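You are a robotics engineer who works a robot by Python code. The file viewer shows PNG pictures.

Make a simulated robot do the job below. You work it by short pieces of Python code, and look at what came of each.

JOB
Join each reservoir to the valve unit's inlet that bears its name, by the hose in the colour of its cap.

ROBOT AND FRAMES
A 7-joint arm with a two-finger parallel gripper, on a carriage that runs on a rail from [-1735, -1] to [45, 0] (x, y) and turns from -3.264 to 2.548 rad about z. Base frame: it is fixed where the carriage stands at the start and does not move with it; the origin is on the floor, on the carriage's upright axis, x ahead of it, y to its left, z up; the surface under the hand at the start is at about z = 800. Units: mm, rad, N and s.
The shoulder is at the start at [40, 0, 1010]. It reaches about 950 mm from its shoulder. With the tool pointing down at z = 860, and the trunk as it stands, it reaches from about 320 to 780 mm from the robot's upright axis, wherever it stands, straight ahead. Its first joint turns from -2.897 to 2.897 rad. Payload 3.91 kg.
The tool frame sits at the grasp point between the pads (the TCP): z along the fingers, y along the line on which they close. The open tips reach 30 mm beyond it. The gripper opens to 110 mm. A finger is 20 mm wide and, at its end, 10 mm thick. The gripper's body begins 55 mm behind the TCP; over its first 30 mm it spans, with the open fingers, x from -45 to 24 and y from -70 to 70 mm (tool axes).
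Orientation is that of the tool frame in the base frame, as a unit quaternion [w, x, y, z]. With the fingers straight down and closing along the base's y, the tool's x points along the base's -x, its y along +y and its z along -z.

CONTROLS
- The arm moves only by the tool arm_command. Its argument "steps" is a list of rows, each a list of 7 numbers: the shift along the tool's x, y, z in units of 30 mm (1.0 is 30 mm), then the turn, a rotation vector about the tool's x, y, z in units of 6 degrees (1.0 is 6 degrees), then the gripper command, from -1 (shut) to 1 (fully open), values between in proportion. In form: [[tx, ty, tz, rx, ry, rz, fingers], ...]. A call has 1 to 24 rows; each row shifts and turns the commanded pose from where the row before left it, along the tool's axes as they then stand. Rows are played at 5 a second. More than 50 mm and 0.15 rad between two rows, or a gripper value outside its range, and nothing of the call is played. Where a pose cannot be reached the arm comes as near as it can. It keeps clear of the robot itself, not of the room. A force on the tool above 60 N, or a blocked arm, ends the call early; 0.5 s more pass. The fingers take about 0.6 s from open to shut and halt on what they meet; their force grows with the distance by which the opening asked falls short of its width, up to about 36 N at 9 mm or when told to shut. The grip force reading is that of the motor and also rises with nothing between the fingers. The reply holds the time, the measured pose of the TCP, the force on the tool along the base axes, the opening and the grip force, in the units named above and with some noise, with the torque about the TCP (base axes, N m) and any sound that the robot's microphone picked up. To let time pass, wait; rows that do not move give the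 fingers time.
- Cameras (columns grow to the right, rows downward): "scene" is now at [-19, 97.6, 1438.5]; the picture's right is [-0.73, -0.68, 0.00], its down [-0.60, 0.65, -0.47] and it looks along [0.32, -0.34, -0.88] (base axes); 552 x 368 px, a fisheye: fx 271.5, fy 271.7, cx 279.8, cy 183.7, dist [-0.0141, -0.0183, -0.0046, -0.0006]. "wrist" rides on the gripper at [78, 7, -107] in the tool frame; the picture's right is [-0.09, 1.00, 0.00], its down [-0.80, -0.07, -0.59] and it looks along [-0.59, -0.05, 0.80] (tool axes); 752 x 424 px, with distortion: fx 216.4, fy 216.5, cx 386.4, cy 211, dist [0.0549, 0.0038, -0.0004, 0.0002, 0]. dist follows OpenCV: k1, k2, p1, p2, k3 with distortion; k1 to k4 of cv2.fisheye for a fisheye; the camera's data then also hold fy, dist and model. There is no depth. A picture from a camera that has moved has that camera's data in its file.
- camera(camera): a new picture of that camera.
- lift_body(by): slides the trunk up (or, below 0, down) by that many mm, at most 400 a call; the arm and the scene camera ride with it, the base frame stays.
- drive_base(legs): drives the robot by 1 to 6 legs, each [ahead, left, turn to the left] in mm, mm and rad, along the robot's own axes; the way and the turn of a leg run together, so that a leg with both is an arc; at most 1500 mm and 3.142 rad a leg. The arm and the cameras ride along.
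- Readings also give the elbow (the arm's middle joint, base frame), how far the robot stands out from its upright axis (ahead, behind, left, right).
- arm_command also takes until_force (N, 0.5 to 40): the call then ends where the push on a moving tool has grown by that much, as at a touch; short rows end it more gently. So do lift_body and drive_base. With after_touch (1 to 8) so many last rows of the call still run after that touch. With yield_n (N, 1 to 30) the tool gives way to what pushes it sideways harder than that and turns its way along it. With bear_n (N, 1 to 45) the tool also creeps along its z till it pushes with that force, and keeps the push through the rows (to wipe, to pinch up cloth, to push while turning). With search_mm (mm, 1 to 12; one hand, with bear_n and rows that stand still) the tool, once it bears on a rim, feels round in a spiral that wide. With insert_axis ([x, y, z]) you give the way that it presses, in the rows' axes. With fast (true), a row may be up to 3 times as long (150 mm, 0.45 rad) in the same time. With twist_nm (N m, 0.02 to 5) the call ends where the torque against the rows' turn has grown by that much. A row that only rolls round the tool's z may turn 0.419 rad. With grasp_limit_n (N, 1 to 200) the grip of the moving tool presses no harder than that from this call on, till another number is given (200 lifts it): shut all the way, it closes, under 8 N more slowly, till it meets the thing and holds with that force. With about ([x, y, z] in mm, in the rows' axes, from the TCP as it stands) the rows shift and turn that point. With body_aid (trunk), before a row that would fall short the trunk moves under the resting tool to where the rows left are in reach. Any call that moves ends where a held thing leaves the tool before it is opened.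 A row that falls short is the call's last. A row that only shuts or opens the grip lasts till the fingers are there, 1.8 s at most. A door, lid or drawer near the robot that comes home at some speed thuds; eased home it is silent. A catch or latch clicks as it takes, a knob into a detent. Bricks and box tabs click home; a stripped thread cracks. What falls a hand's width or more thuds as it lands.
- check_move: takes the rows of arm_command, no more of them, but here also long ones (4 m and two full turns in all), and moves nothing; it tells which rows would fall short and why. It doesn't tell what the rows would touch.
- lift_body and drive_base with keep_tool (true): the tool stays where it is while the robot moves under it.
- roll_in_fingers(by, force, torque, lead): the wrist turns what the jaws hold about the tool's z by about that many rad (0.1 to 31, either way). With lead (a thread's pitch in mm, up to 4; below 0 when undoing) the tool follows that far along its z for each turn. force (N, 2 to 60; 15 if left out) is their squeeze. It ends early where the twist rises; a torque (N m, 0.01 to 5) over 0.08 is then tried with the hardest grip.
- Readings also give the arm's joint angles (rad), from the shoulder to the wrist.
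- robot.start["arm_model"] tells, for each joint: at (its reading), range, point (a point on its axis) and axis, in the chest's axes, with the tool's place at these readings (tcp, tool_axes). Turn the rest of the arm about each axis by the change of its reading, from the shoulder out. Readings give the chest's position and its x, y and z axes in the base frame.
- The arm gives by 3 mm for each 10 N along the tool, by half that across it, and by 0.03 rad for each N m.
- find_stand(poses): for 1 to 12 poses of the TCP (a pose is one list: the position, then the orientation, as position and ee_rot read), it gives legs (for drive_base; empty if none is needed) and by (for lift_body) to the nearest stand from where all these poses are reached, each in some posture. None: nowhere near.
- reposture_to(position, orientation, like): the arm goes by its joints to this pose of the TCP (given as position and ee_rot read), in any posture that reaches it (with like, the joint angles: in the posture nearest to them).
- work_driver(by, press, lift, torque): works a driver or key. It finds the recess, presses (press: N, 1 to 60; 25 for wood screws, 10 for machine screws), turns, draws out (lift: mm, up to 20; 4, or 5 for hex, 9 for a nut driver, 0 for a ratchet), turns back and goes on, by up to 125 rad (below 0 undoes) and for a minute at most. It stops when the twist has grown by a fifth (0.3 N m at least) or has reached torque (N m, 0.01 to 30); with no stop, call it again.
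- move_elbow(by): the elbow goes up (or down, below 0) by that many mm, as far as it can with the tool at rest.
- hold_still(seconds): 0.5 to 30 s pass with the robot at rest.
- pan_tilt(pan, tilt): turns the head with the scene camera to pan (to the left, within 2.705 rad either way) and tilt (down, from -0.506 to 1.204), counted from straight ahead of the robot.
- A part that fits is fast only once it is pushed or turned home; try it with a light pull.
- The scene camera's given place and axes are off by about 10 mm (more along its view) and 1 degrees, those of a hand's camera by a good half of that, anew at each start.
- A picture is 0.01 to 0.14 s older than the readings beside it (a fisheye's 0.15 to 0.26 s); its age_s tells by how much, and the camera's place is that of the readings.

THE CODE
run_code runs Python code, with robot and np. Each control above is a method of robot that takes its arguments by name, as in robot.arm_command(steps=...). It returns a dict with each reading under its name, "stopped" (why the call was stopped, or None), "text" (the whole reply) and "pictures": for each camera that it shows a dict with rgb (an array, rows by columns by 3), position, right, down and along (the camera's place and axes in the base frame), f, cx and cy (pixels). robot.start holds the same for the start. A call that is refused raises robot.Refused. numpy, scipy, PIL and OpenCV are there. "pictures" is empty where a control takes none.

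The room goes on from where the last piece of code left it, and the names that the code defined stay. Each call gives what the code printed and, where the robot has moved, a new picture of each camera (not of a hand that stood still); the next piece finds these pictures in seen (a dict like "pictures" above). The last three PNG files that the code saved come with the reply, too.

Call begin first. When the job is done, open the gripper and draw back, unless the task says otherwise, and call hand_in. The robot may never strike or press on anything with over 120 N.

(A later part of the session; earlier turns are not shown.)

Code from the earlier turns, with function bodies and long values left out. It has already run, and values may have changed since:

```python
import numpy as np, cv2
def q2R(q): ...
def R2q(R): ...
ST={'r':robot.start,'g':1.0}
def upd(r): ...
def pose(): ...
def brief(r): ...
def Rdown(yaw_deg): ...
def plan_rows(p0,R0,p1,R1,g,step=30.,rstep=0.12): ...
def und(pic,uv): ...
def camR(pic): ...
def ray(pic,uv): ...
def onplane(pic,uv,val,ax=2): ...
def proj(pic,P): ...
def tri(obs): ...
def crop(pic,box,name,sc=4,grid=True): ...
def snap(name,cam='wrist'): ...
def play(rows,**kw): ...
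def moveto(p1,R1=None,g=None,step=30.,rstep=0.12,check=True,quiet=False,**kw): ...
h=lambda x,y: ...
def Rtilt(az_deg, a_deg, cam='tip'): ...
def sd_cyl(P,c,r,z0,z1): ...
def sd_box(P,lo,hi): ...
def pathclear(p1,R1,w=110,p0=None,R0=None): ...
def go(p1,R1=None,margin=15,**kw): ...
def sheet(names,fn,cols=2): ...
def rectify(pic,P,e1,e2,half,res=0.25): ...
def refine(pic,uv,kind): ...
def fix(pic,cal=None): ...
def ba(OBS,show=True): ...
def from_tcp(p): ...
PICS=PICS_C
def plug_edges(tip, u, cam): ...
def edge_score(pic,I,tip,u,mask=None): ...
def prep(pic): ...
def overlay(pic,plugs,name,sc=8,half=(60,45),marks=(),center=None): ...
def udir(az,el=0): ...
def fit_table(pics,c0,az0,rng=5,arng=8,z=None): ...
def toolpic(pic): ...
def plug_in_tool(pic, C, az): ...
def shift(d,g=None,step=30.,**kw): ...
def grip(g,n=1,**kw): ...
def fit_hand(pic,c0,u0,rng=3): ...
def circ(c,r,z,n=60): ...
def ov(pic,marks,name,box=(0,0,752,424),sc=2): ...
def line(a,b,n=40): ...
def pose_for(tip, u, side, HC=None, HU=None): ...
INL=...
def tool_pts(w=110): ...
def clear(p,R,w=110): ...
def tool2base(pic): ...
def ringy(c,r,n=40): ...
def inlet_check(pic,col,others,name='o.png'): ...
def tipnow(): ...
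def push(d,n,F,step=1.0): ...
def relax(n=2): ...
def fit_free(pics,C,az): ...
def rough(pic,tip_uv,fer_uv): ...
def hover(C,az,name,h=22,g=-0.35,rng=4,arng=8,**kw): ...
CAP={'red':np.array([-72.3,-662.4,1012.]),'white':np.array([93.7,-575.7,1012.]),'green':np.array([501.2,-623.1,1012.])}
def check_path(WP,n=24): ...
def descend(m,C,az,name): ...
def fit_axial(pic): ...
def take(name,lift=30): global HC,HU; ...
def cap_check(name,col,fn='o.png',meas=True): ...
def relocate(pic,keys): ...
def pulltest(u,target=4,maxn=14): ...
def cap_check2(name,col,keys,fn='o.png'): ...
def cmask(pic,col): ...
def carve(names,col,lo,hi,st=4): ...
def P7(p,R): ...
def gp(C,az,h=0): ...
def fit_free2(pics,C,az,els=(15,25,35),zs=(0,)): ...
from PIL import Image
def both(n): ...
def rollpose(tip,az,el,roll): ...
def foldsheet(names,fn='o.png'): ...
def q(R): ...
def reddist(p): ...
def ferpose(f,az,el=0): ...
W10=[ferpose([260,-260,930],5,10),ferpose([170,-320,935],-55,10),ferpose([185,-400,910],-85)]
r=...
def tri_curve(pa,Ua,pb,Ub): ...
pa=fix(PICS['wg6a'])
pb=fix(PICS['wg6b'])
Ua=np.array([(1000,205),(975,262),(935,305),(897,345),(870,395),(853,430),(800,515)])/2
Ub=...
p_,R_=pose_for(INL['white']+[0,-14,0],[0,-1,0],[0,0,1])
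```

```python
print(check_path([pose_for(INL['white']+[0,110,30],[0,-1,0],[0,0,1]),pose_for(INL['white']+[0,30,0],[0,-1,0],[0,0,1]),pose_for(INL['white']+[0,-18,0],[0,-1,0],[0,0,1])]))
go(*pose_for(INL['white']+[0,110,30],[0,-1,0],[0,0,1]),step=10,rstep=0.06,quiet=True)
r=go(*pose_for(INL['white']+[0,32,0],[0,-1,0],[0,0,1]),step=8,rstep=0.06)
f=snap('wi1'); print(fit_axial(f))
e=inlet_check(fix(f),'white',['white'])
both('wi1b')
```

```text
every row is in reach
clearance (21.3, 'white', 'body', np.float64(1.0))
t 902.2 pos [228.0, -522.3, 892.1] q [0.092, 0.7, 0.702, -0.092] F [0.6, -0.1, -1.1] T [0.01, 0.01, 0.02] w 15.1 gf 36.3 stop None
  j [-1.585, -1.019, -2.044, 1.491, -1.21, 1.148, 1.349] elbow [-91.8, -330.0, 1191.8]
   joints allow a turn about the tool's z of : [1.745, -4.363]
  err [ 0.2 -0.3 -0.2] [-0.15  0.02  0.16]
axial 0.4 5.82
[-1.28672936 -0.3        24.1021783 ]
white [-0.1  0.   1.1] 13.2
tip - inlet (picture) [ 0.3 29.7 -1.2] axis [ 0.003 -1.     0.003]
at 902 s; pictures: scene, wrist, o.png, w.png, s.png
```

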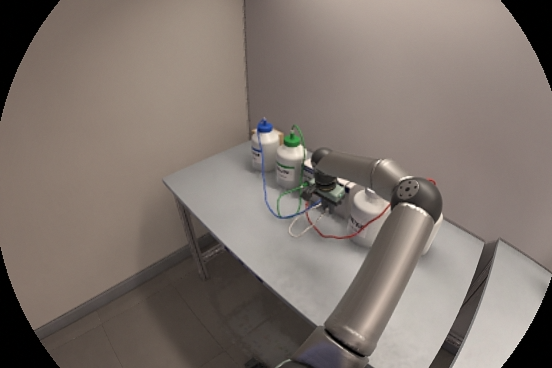

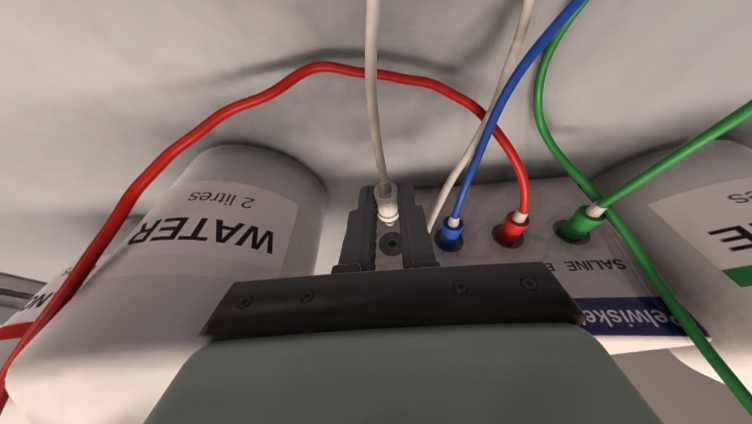

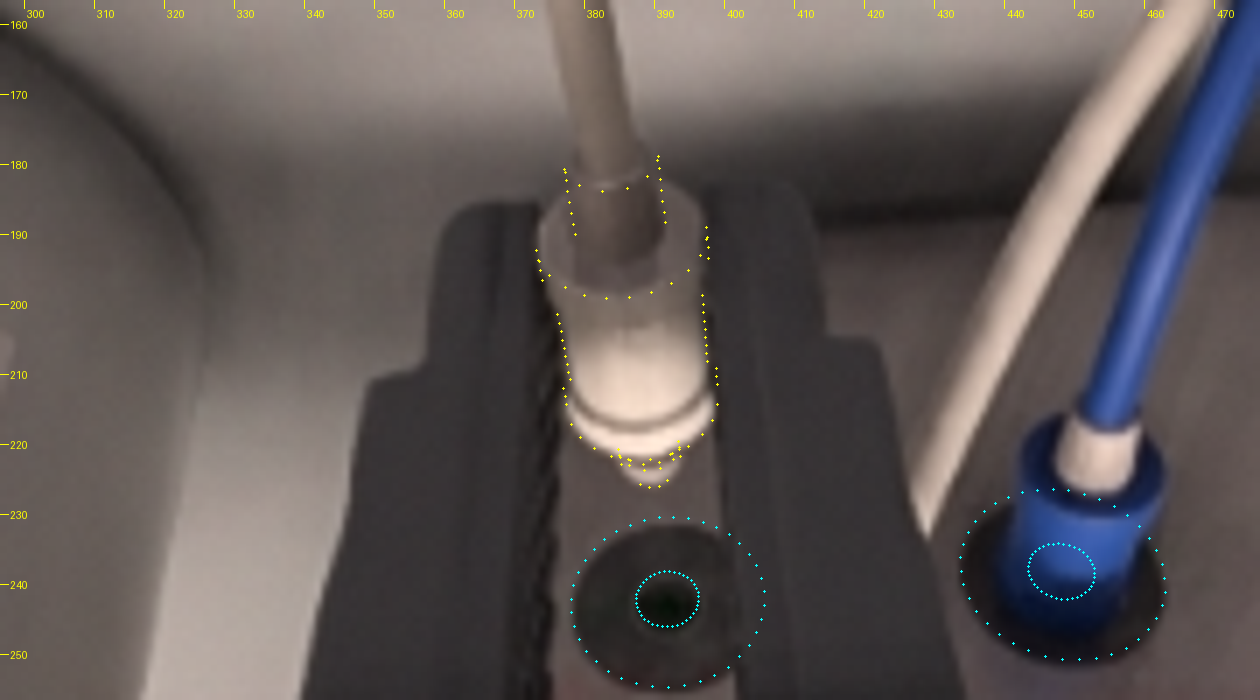

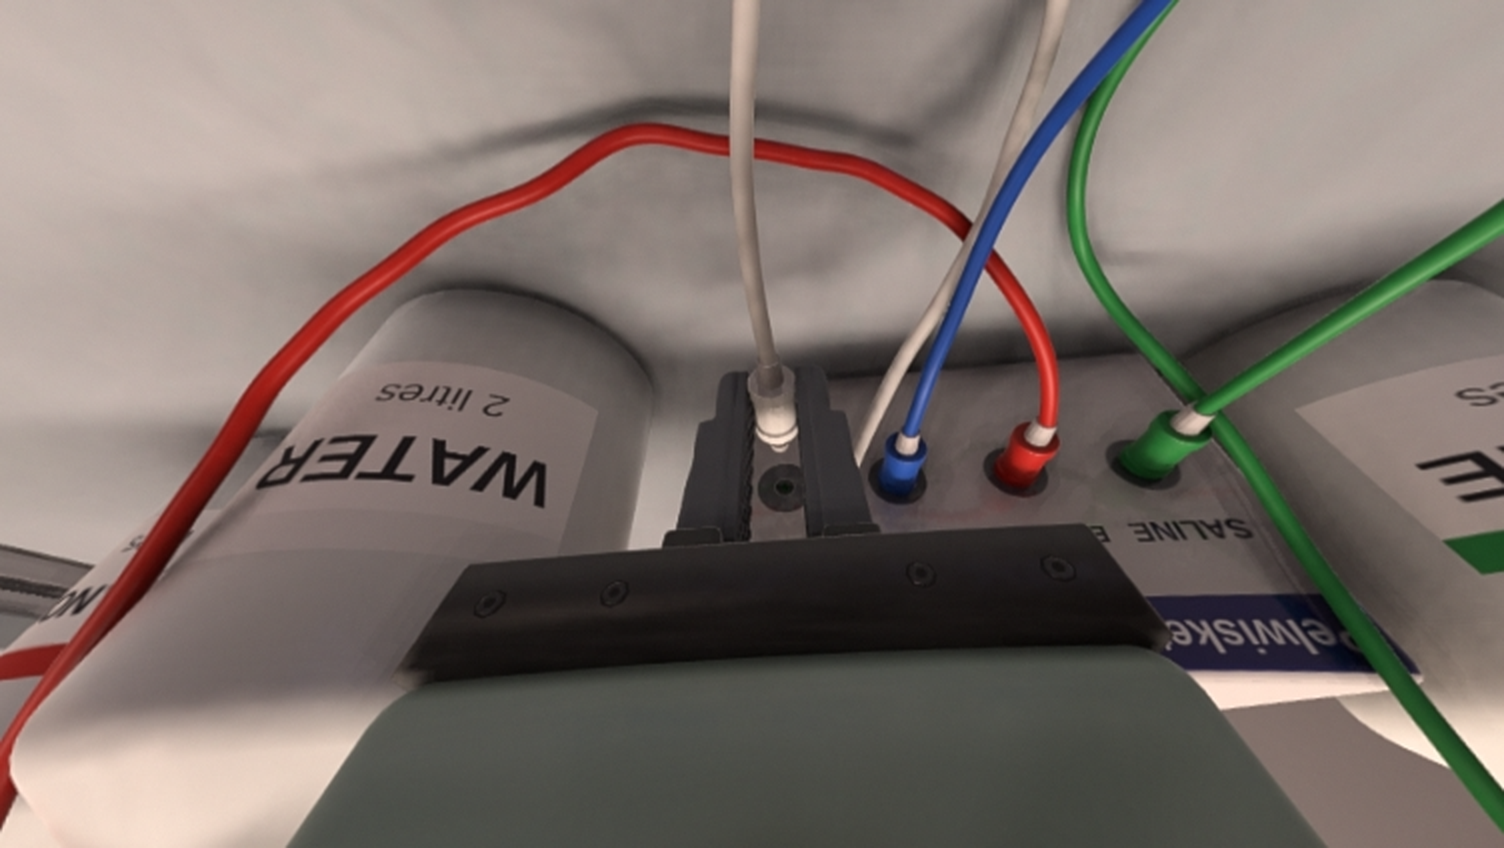

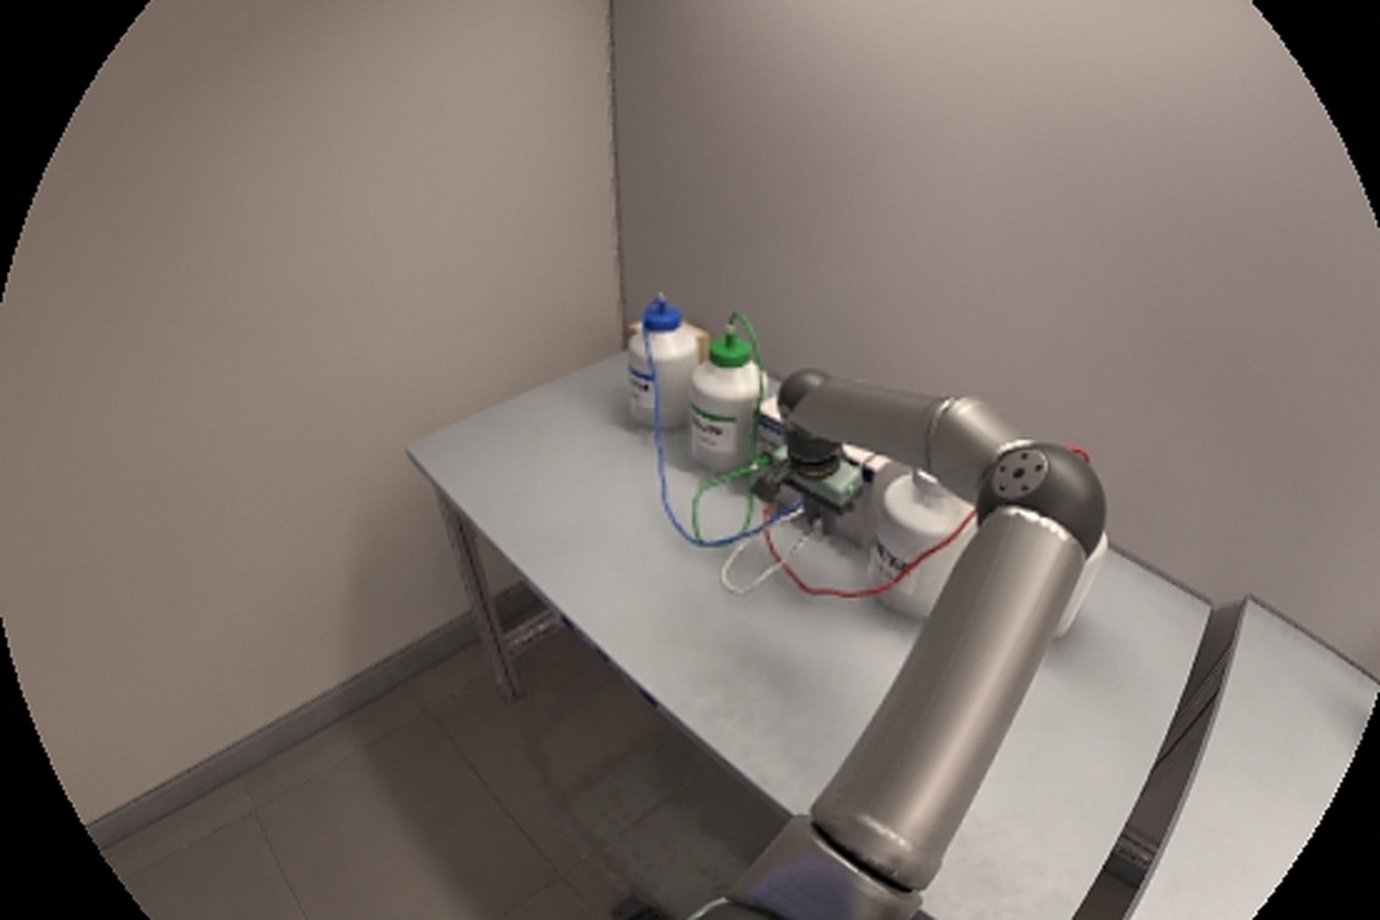

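```python
HC=np.array([-1.4,-0.3,24.15])
r=upd(robot.move_elbow(by=100)); print(r['position'],r['joint angles'],r['elbow'])
e=inlet_check(fix(snap('wi2')),'white',['white'])
shift([-e[0],14-e[1],0.3-e[2]],step=4)
e=inlet_check(fix(snap('wi3')),'white',['white']); print(tipnow().round(1), upd(robot.hold_still(seconds=0.6))['mean force'])
```

```text
[227.9, -522.6, 892.5] [-1.831, -0.794, -2.536, 1.489, -0.778, 0.888, 1.148] [-35.3, -274.6, 1250.1]
white [-0.1  0.   1. ] 13.2
tip - inlet (picture) [ 0.2 30.  -0.6] axis [ 0.003 -1.     0.004]
white [-0.7  0.   1.1] 13.4
tip - inlet (picture) [-0.5 16.   1.4] axis [ 0.005 -1.     0.003]
[ 227.1 -574.1  869.7] [0.17, 0.0, -0.13]
at 905 s; pictures: scene, wrist, o.png
```

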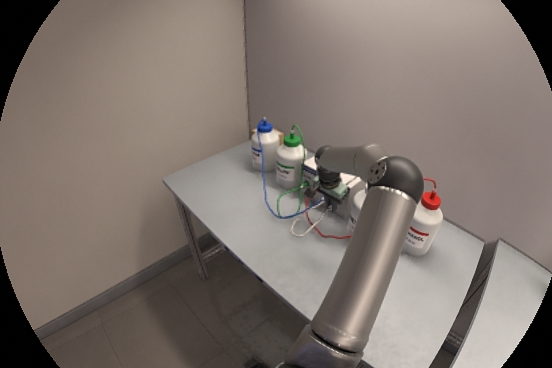

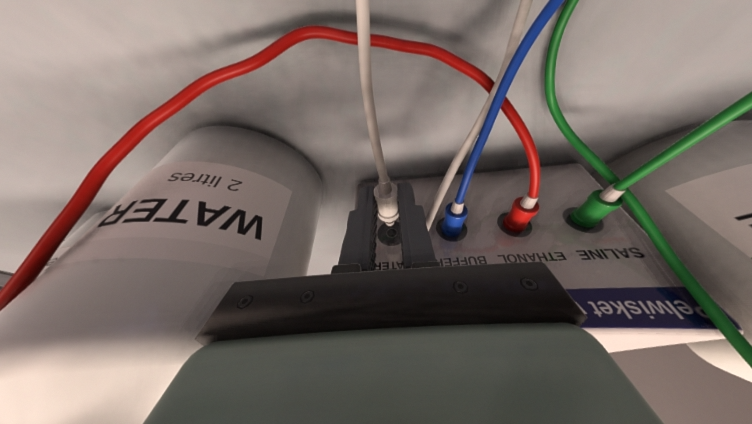

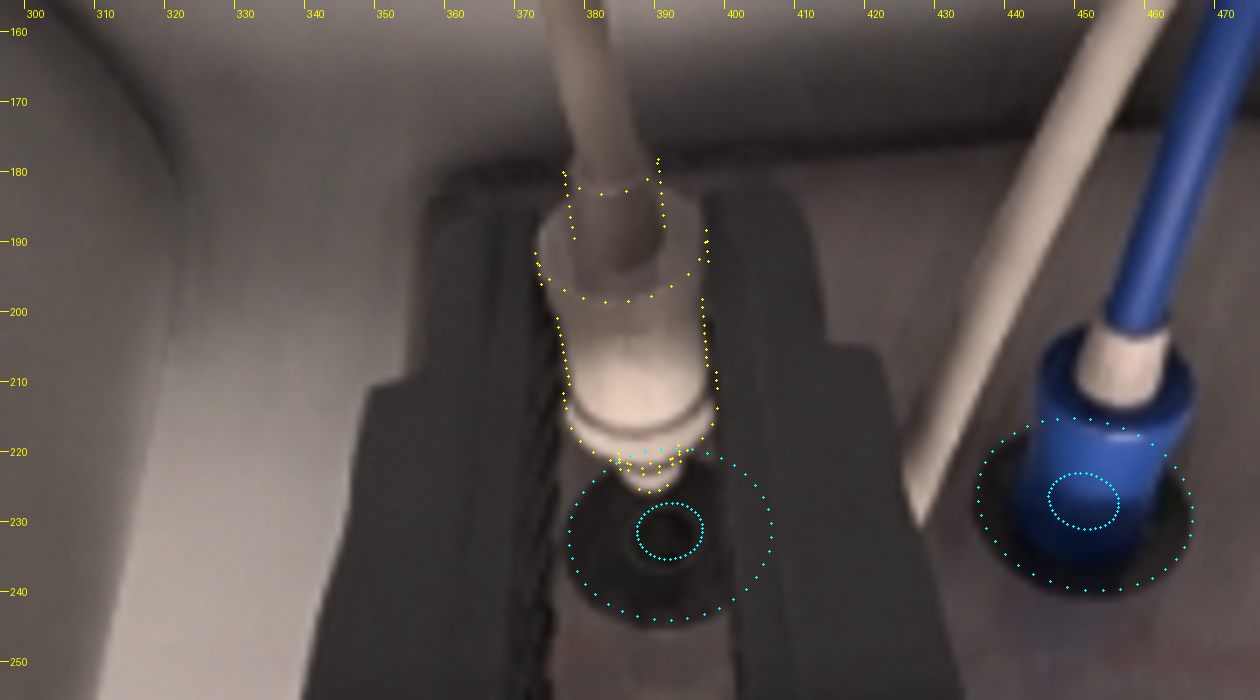

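```python
shift([0.4,-10.5,-0.5],step=3)
E=[]
for i in range(3):
    upd(robot.hold_still(seconds=0.5)); E.append(inlet_check(fix(snap('wi4')),'white',['white'])); print(tipnow().round(1),ST['r']['mean force'] if 'mean force' in ST['r'] else '')
e=np.mean(E,0); print(e.round(2))
```

```text
white [-1.5  0.   1.1] 12.8
tip - inlet (picture) [0.3 6.  0.2] axis [ 0.004 -1.     0.001]
[ 226.  -585.   869.6] [0.08, 0.31, -0.14]
white [-1.5  0.   1.1] 12.8
tip - inlet (picture) [0.3 6.  0.2] axis [ 0.004 -1.     0.001]
[ 226.  -585.   869.6] [-0.55, 0.26, -0.27]
white [-1.4  0.   1. ] 12.9
tip - inlet (picture) [0.2 6.  0.2] axis [ 0.004 -1.     0.001]
[ 226.  -585.   869.6] [-0.37, 0.3, -0.21]
[0.27 5.99 0.21]
at 908 s; pictures: scene, wrist, o.png
```

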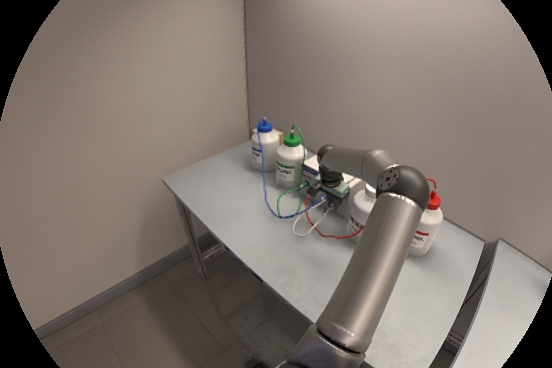

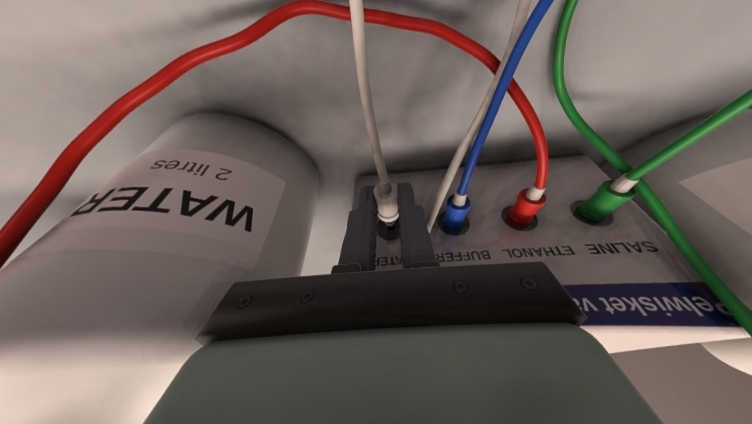

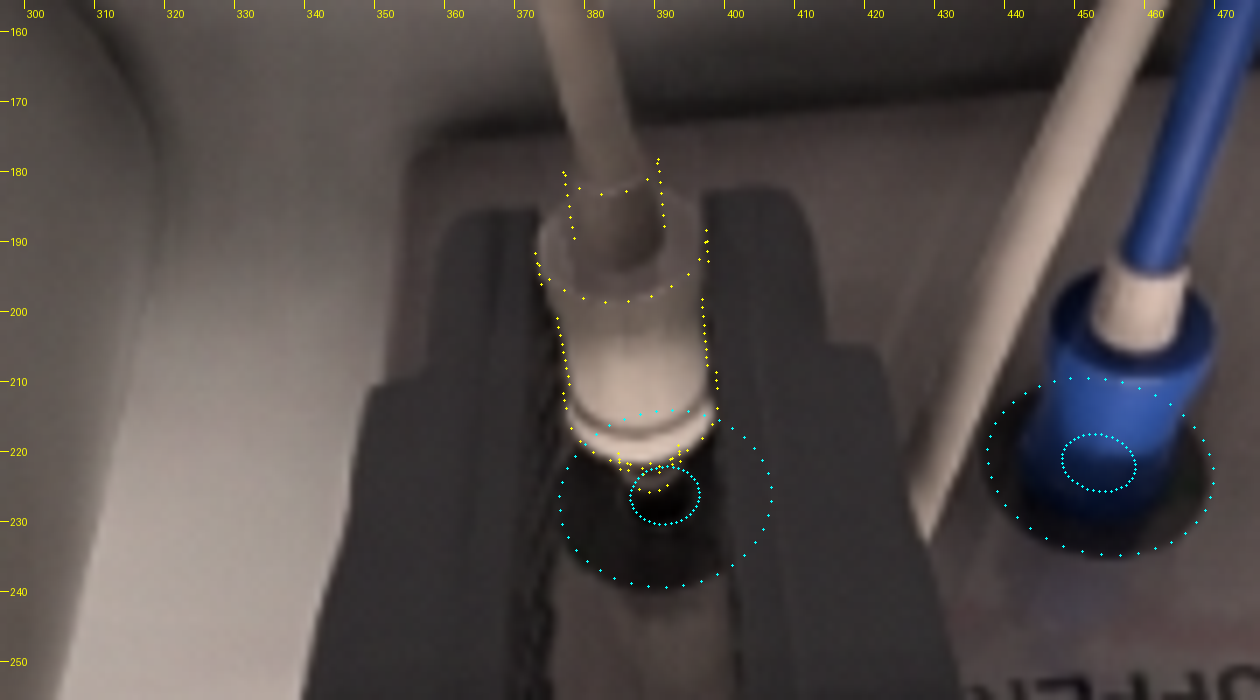

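```python
push([0,-1,0],14,11)
snap('wi5'); crop(PICS['wi5'],(320,150,480,270),'o2.png',7)
```

```text
tip [ 227.2 -597.8  870.9] F [0.5, 5.3, 1.9] mean [1.09, 5.29, 2.15] T [0.0, -0.03, 0.0] w 15.1 []
at 912 s; pictures: scene, wrist, o2.png
```

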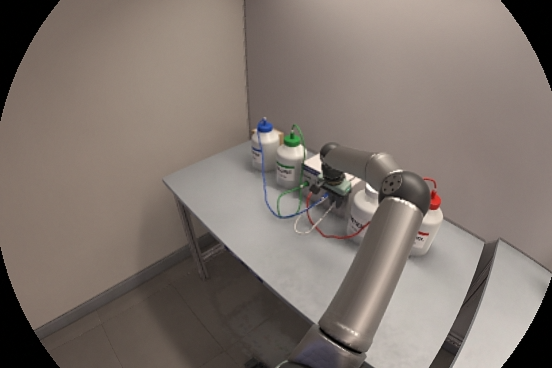

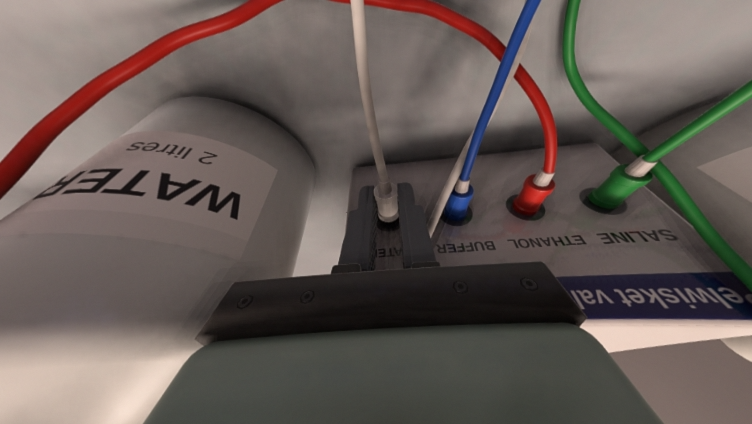

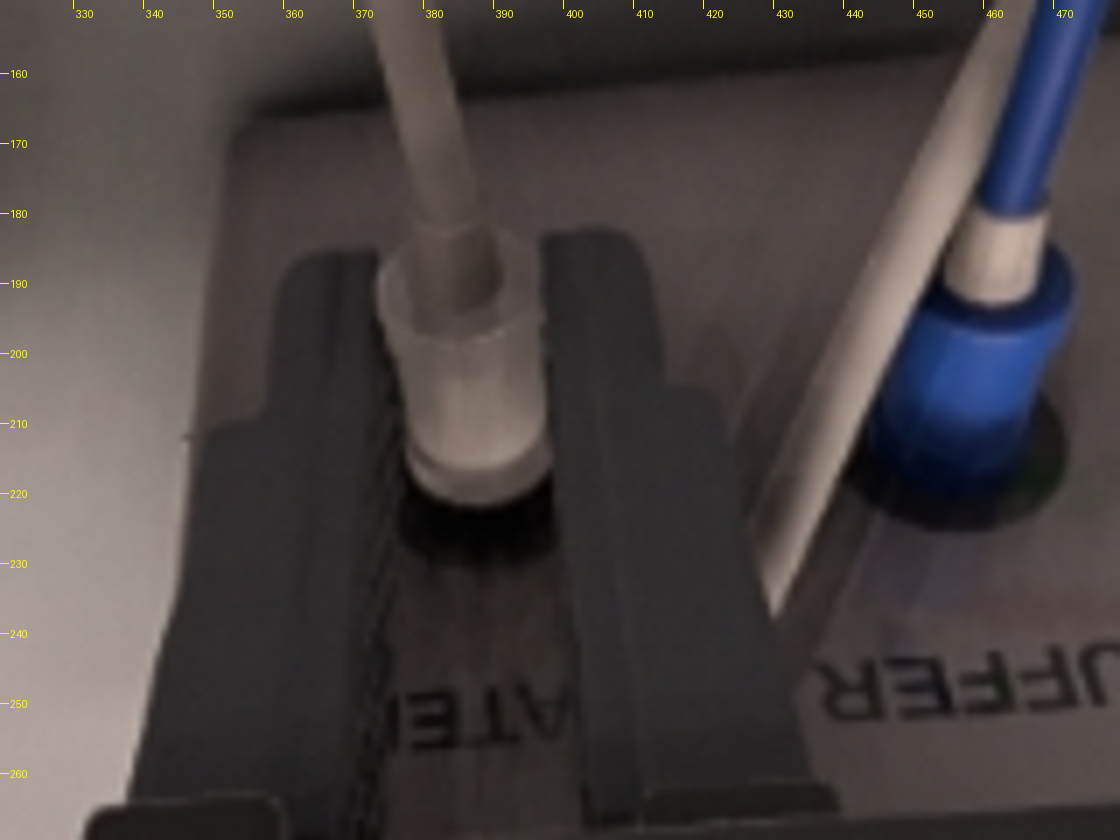

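```python
shift([0.2,0,0.4],step=1)
push([0,-1,0],8,13)
snap('wi6'); crop(PICS['wi6'],(320,150,480,270),'o2.png',7)
```

```text
tip [ 227.7 -604.2  870.2] F [-2.3, 11.0, 2.2] mean [-1.97, 10.92, 1.9] T [0.17, 0.06, 0.02] w 15.1 ['heard: snap']
at 914 s; pictures: scene, wrist, o2.png
```

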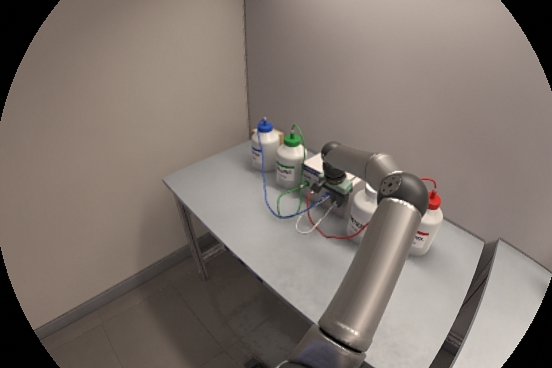

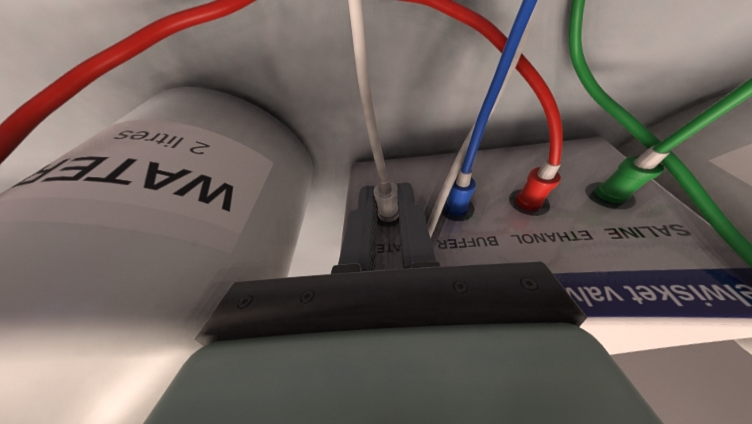

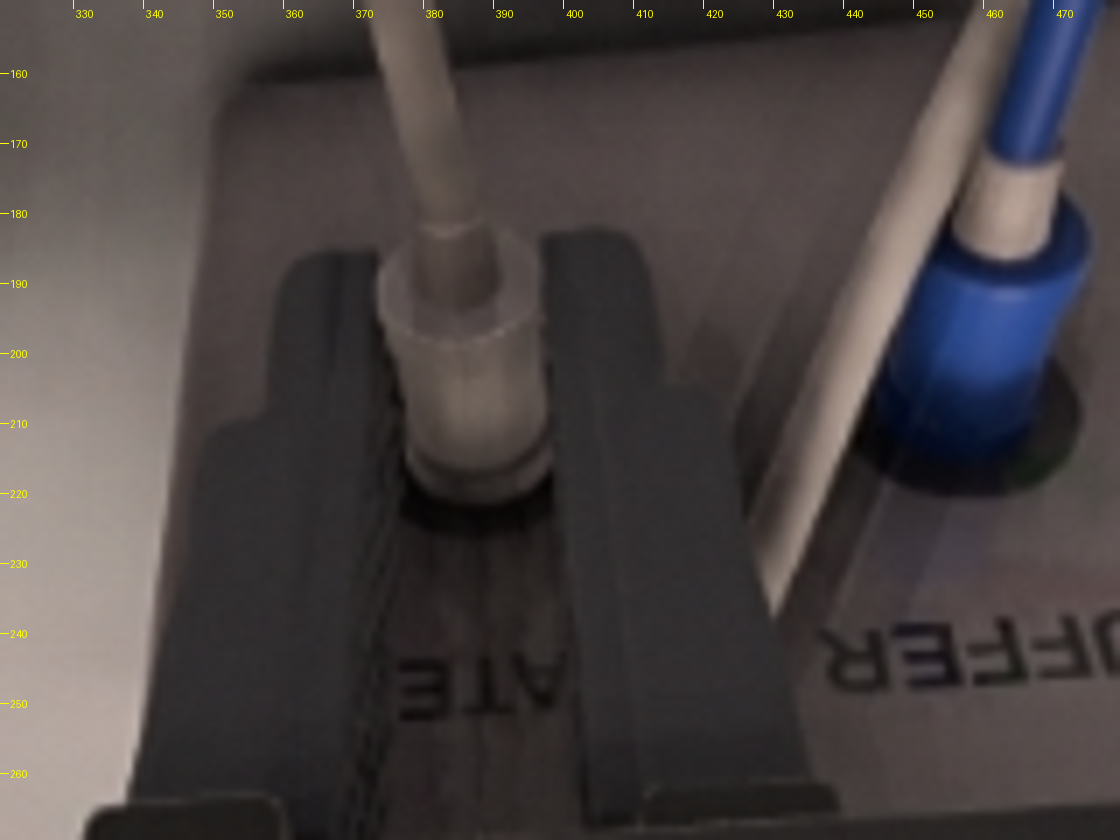

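```python
f=pulltest([0,-1,0])
if f>3.5:
    relax(3); grip(-0.55,2)
    r=shift([0,14,28],step=5,until_force=4); brief(r)
    r=shift([0,50,45],step=10,until_force=4); brief(r)
both('wi7')
```

```text
pull 4.9 N; tip moved out 0.13 [3.31, -4.9, 2.02]
relaxed [-0.22, 0.23, 0.41] [ 227.7 -604.2  870.2]
t 924.1 pos [228.4, -553.9, 921.2] q [0.094, 0.702, 0.7, -0.092] F [-0.5, -0.4, 0.0] T [0.03, -0.03, 0.01] w 25.0 gf 0.0 stop None
  j [-1.66, -0.949, -2.176, 1.347, -1.04, 1.133, 1.196] elbow [-69.9, -317.2, 1211.4]
   joints allow a turn about the tool's z of : [1.92, -4.189]
t 927.4 pos [228.4, -504.8, 967.4] q [0.094, 0.702, 0.7, -0.092] F [0.6, -0.3, -0.3] T [0.01, -0.02, -0.01] w 25.0 gf 0.0 stop None
  j [-1.616, -0.82, -2.11, 1.484, -0.984, 1.157, 1.262] elbow [-83.7, -289.3, 1254.0]
   joints allow a turn about the tool's z of : [1.92, -4.363]
at 927 s; pictures: scene, wrist, w.png, s.png
```

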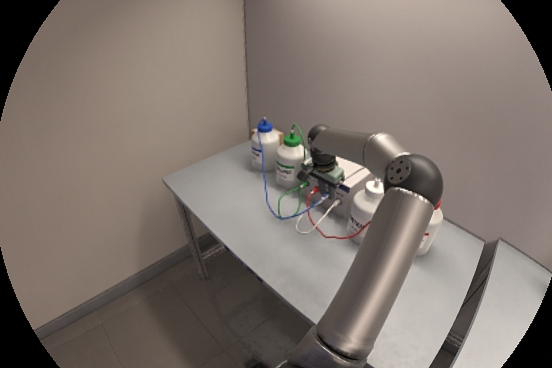

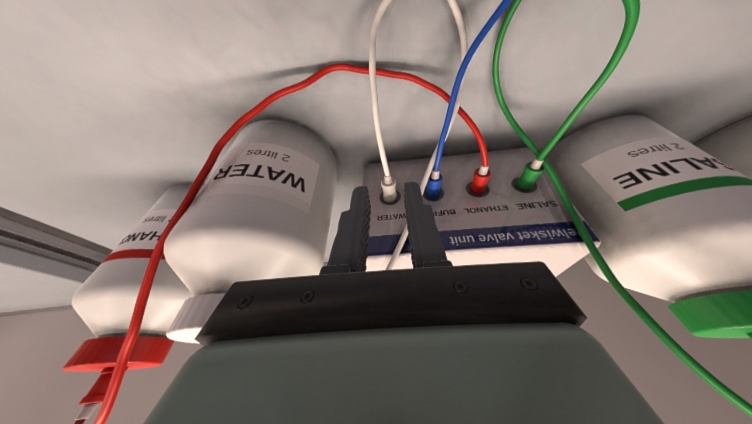

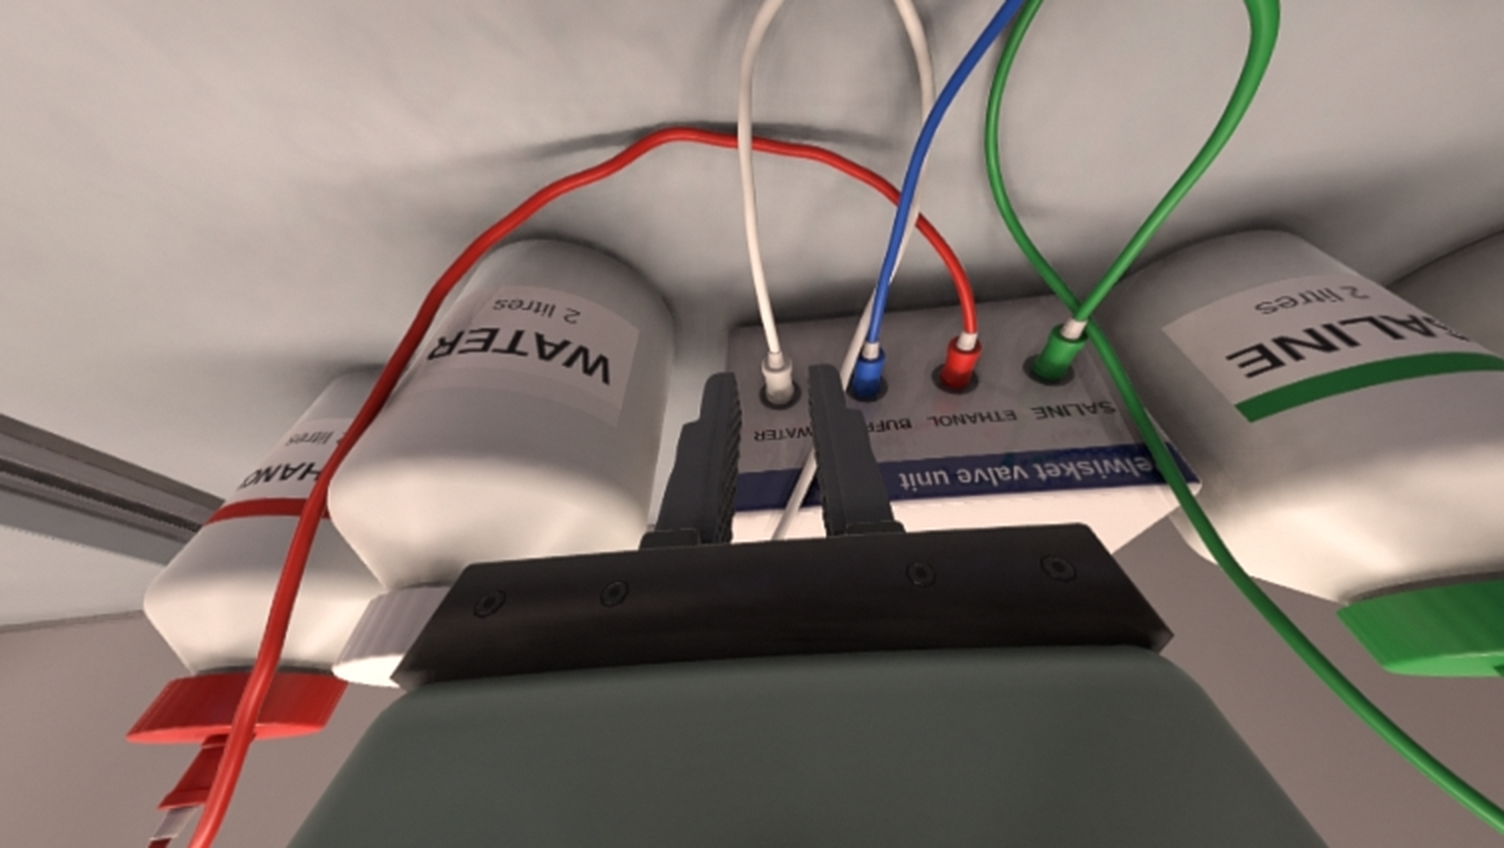

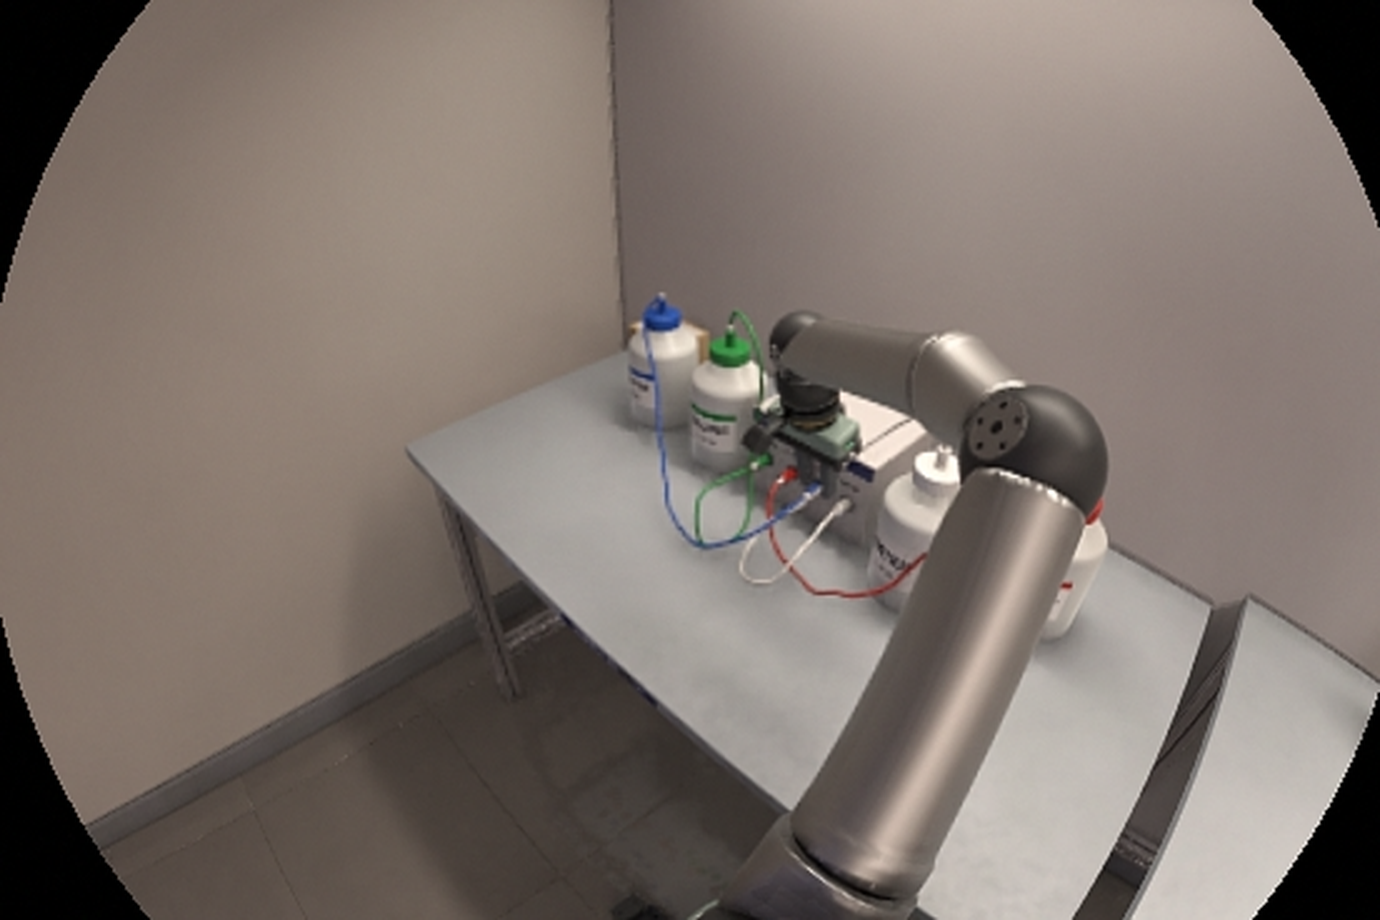

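```python
go([240,-400,1020],step=15,quiet=True)
r=upd(robot.move_elbow(by=100))
go([300,-360,1010],Rtilt(-90,45,'hose'),g=1.0,step=15,rstep=0.07)
snap('fin1')
Image.fromarray(PICS['fin1']['rgb'][::-1,::-1]).resize((1504,848),Image.LANCZOS).save('w.png')
```

```text
clearance (122.6, 'white', 'finger', np.float64(0.0))
t 932.8 pos [299.1, -360.3, 1009.5] q [0.267, 0.654, 0.654, -0.271] F [-0.2, 0.2, 0.0] T [0.01, -0.01, 0.0] w 110.1 gf 0.1 stop None
  j [-2.149, -0.449, -2.475, 1.862, -1.276, 1.033, 1.937] elbow [-5.8, -148.5, 1337.0]
   joints allow a turn about the tool's z of : [1.047, -4.887]
  err [-0.9 -0.3 -0.5] [ 0.28  0.3  -0.12]
at 933 s; pictures: scene, wrist, w.png
```

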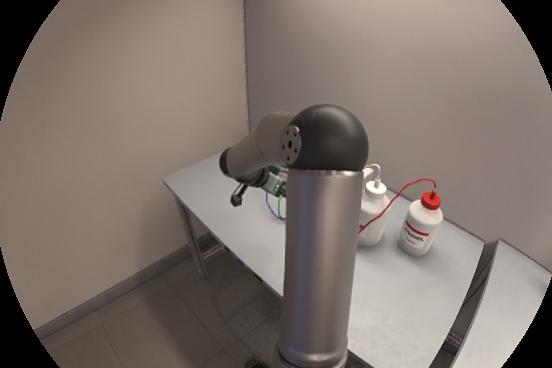

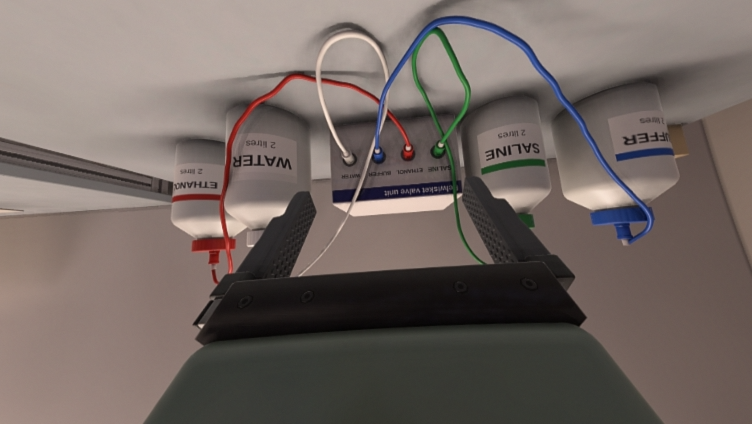

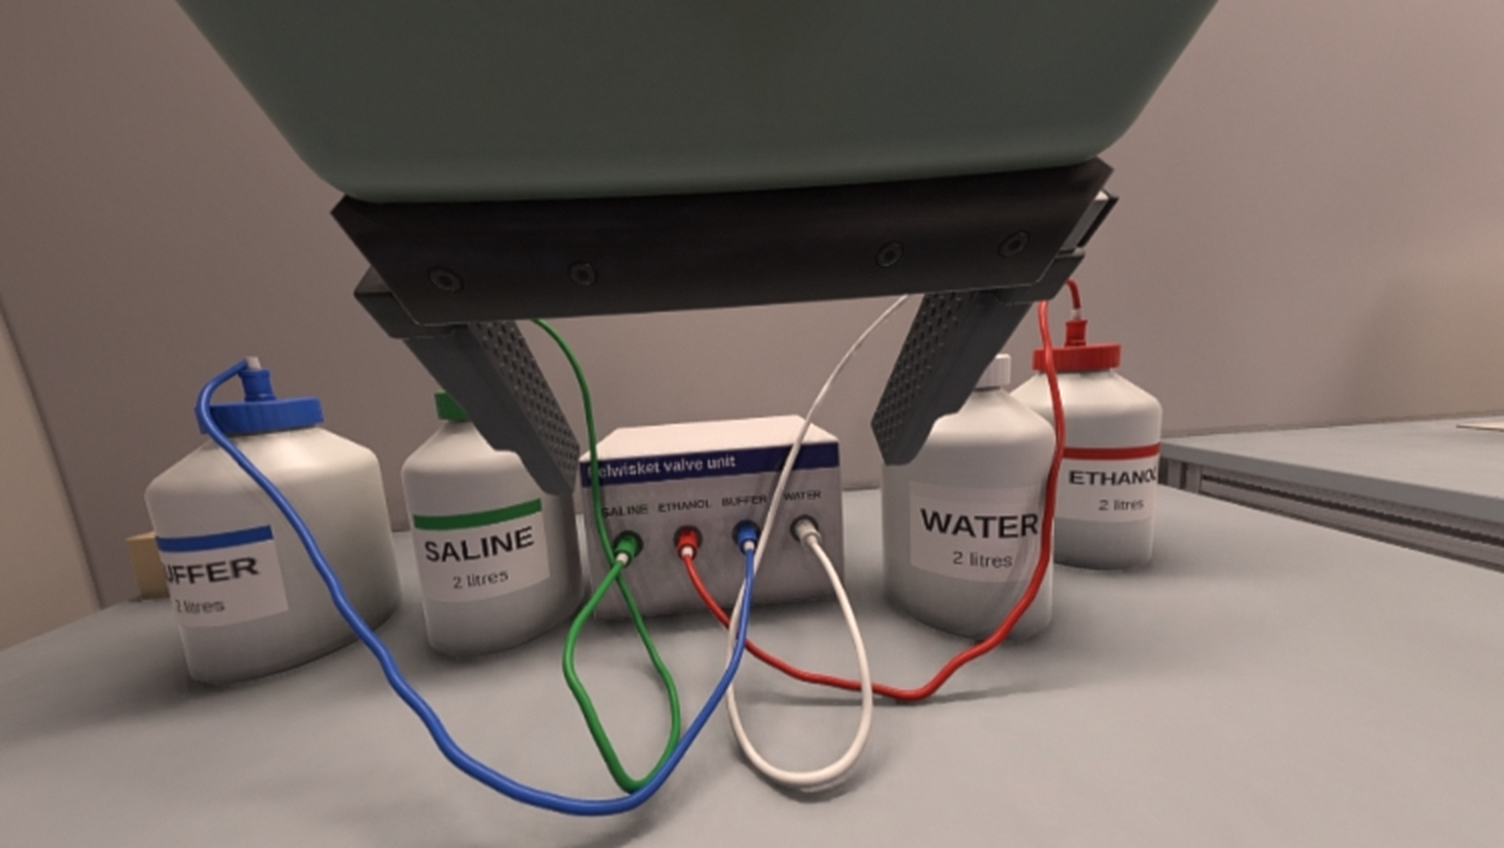

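```python
go([300,-400,1060],Rtilt(-90,62,'hose'),g=1.0,step=15,rstep=0.07,quiet=True)
upd(robot.hold_still(seconds=3))
snap('fin2'); pic=fix(PICS['fin2'])
tiles=[]
for k in ('blue','green','white','red'):
    c=proj(pic,CAP[k]+[0,0,15])[0]
    overlay(pic,[(CAP[k]+[0,0,-13.5],np.array([0,0,-1.]))],'t.png',sc=7,half=(36,36),marks=[circ(CAP[k],31.5,CAP[k][2],40)],center=c)
    tiles.append(np.array(Image.open('t.png'))[::-1,::-1])
Image.fromarray(np.vstack([np.hstack(tiles[:2]),np.hstack(tiles[2:])])).save('o.png')
Image.fromarray(PICS['fin2']['rgb'][::-1,::-1]).resize((1504,848),Image.LANCZOS).save('w.png')
```

```text
at 937 s; pictures: scene, wrist, t.png, o.png, w.png
```

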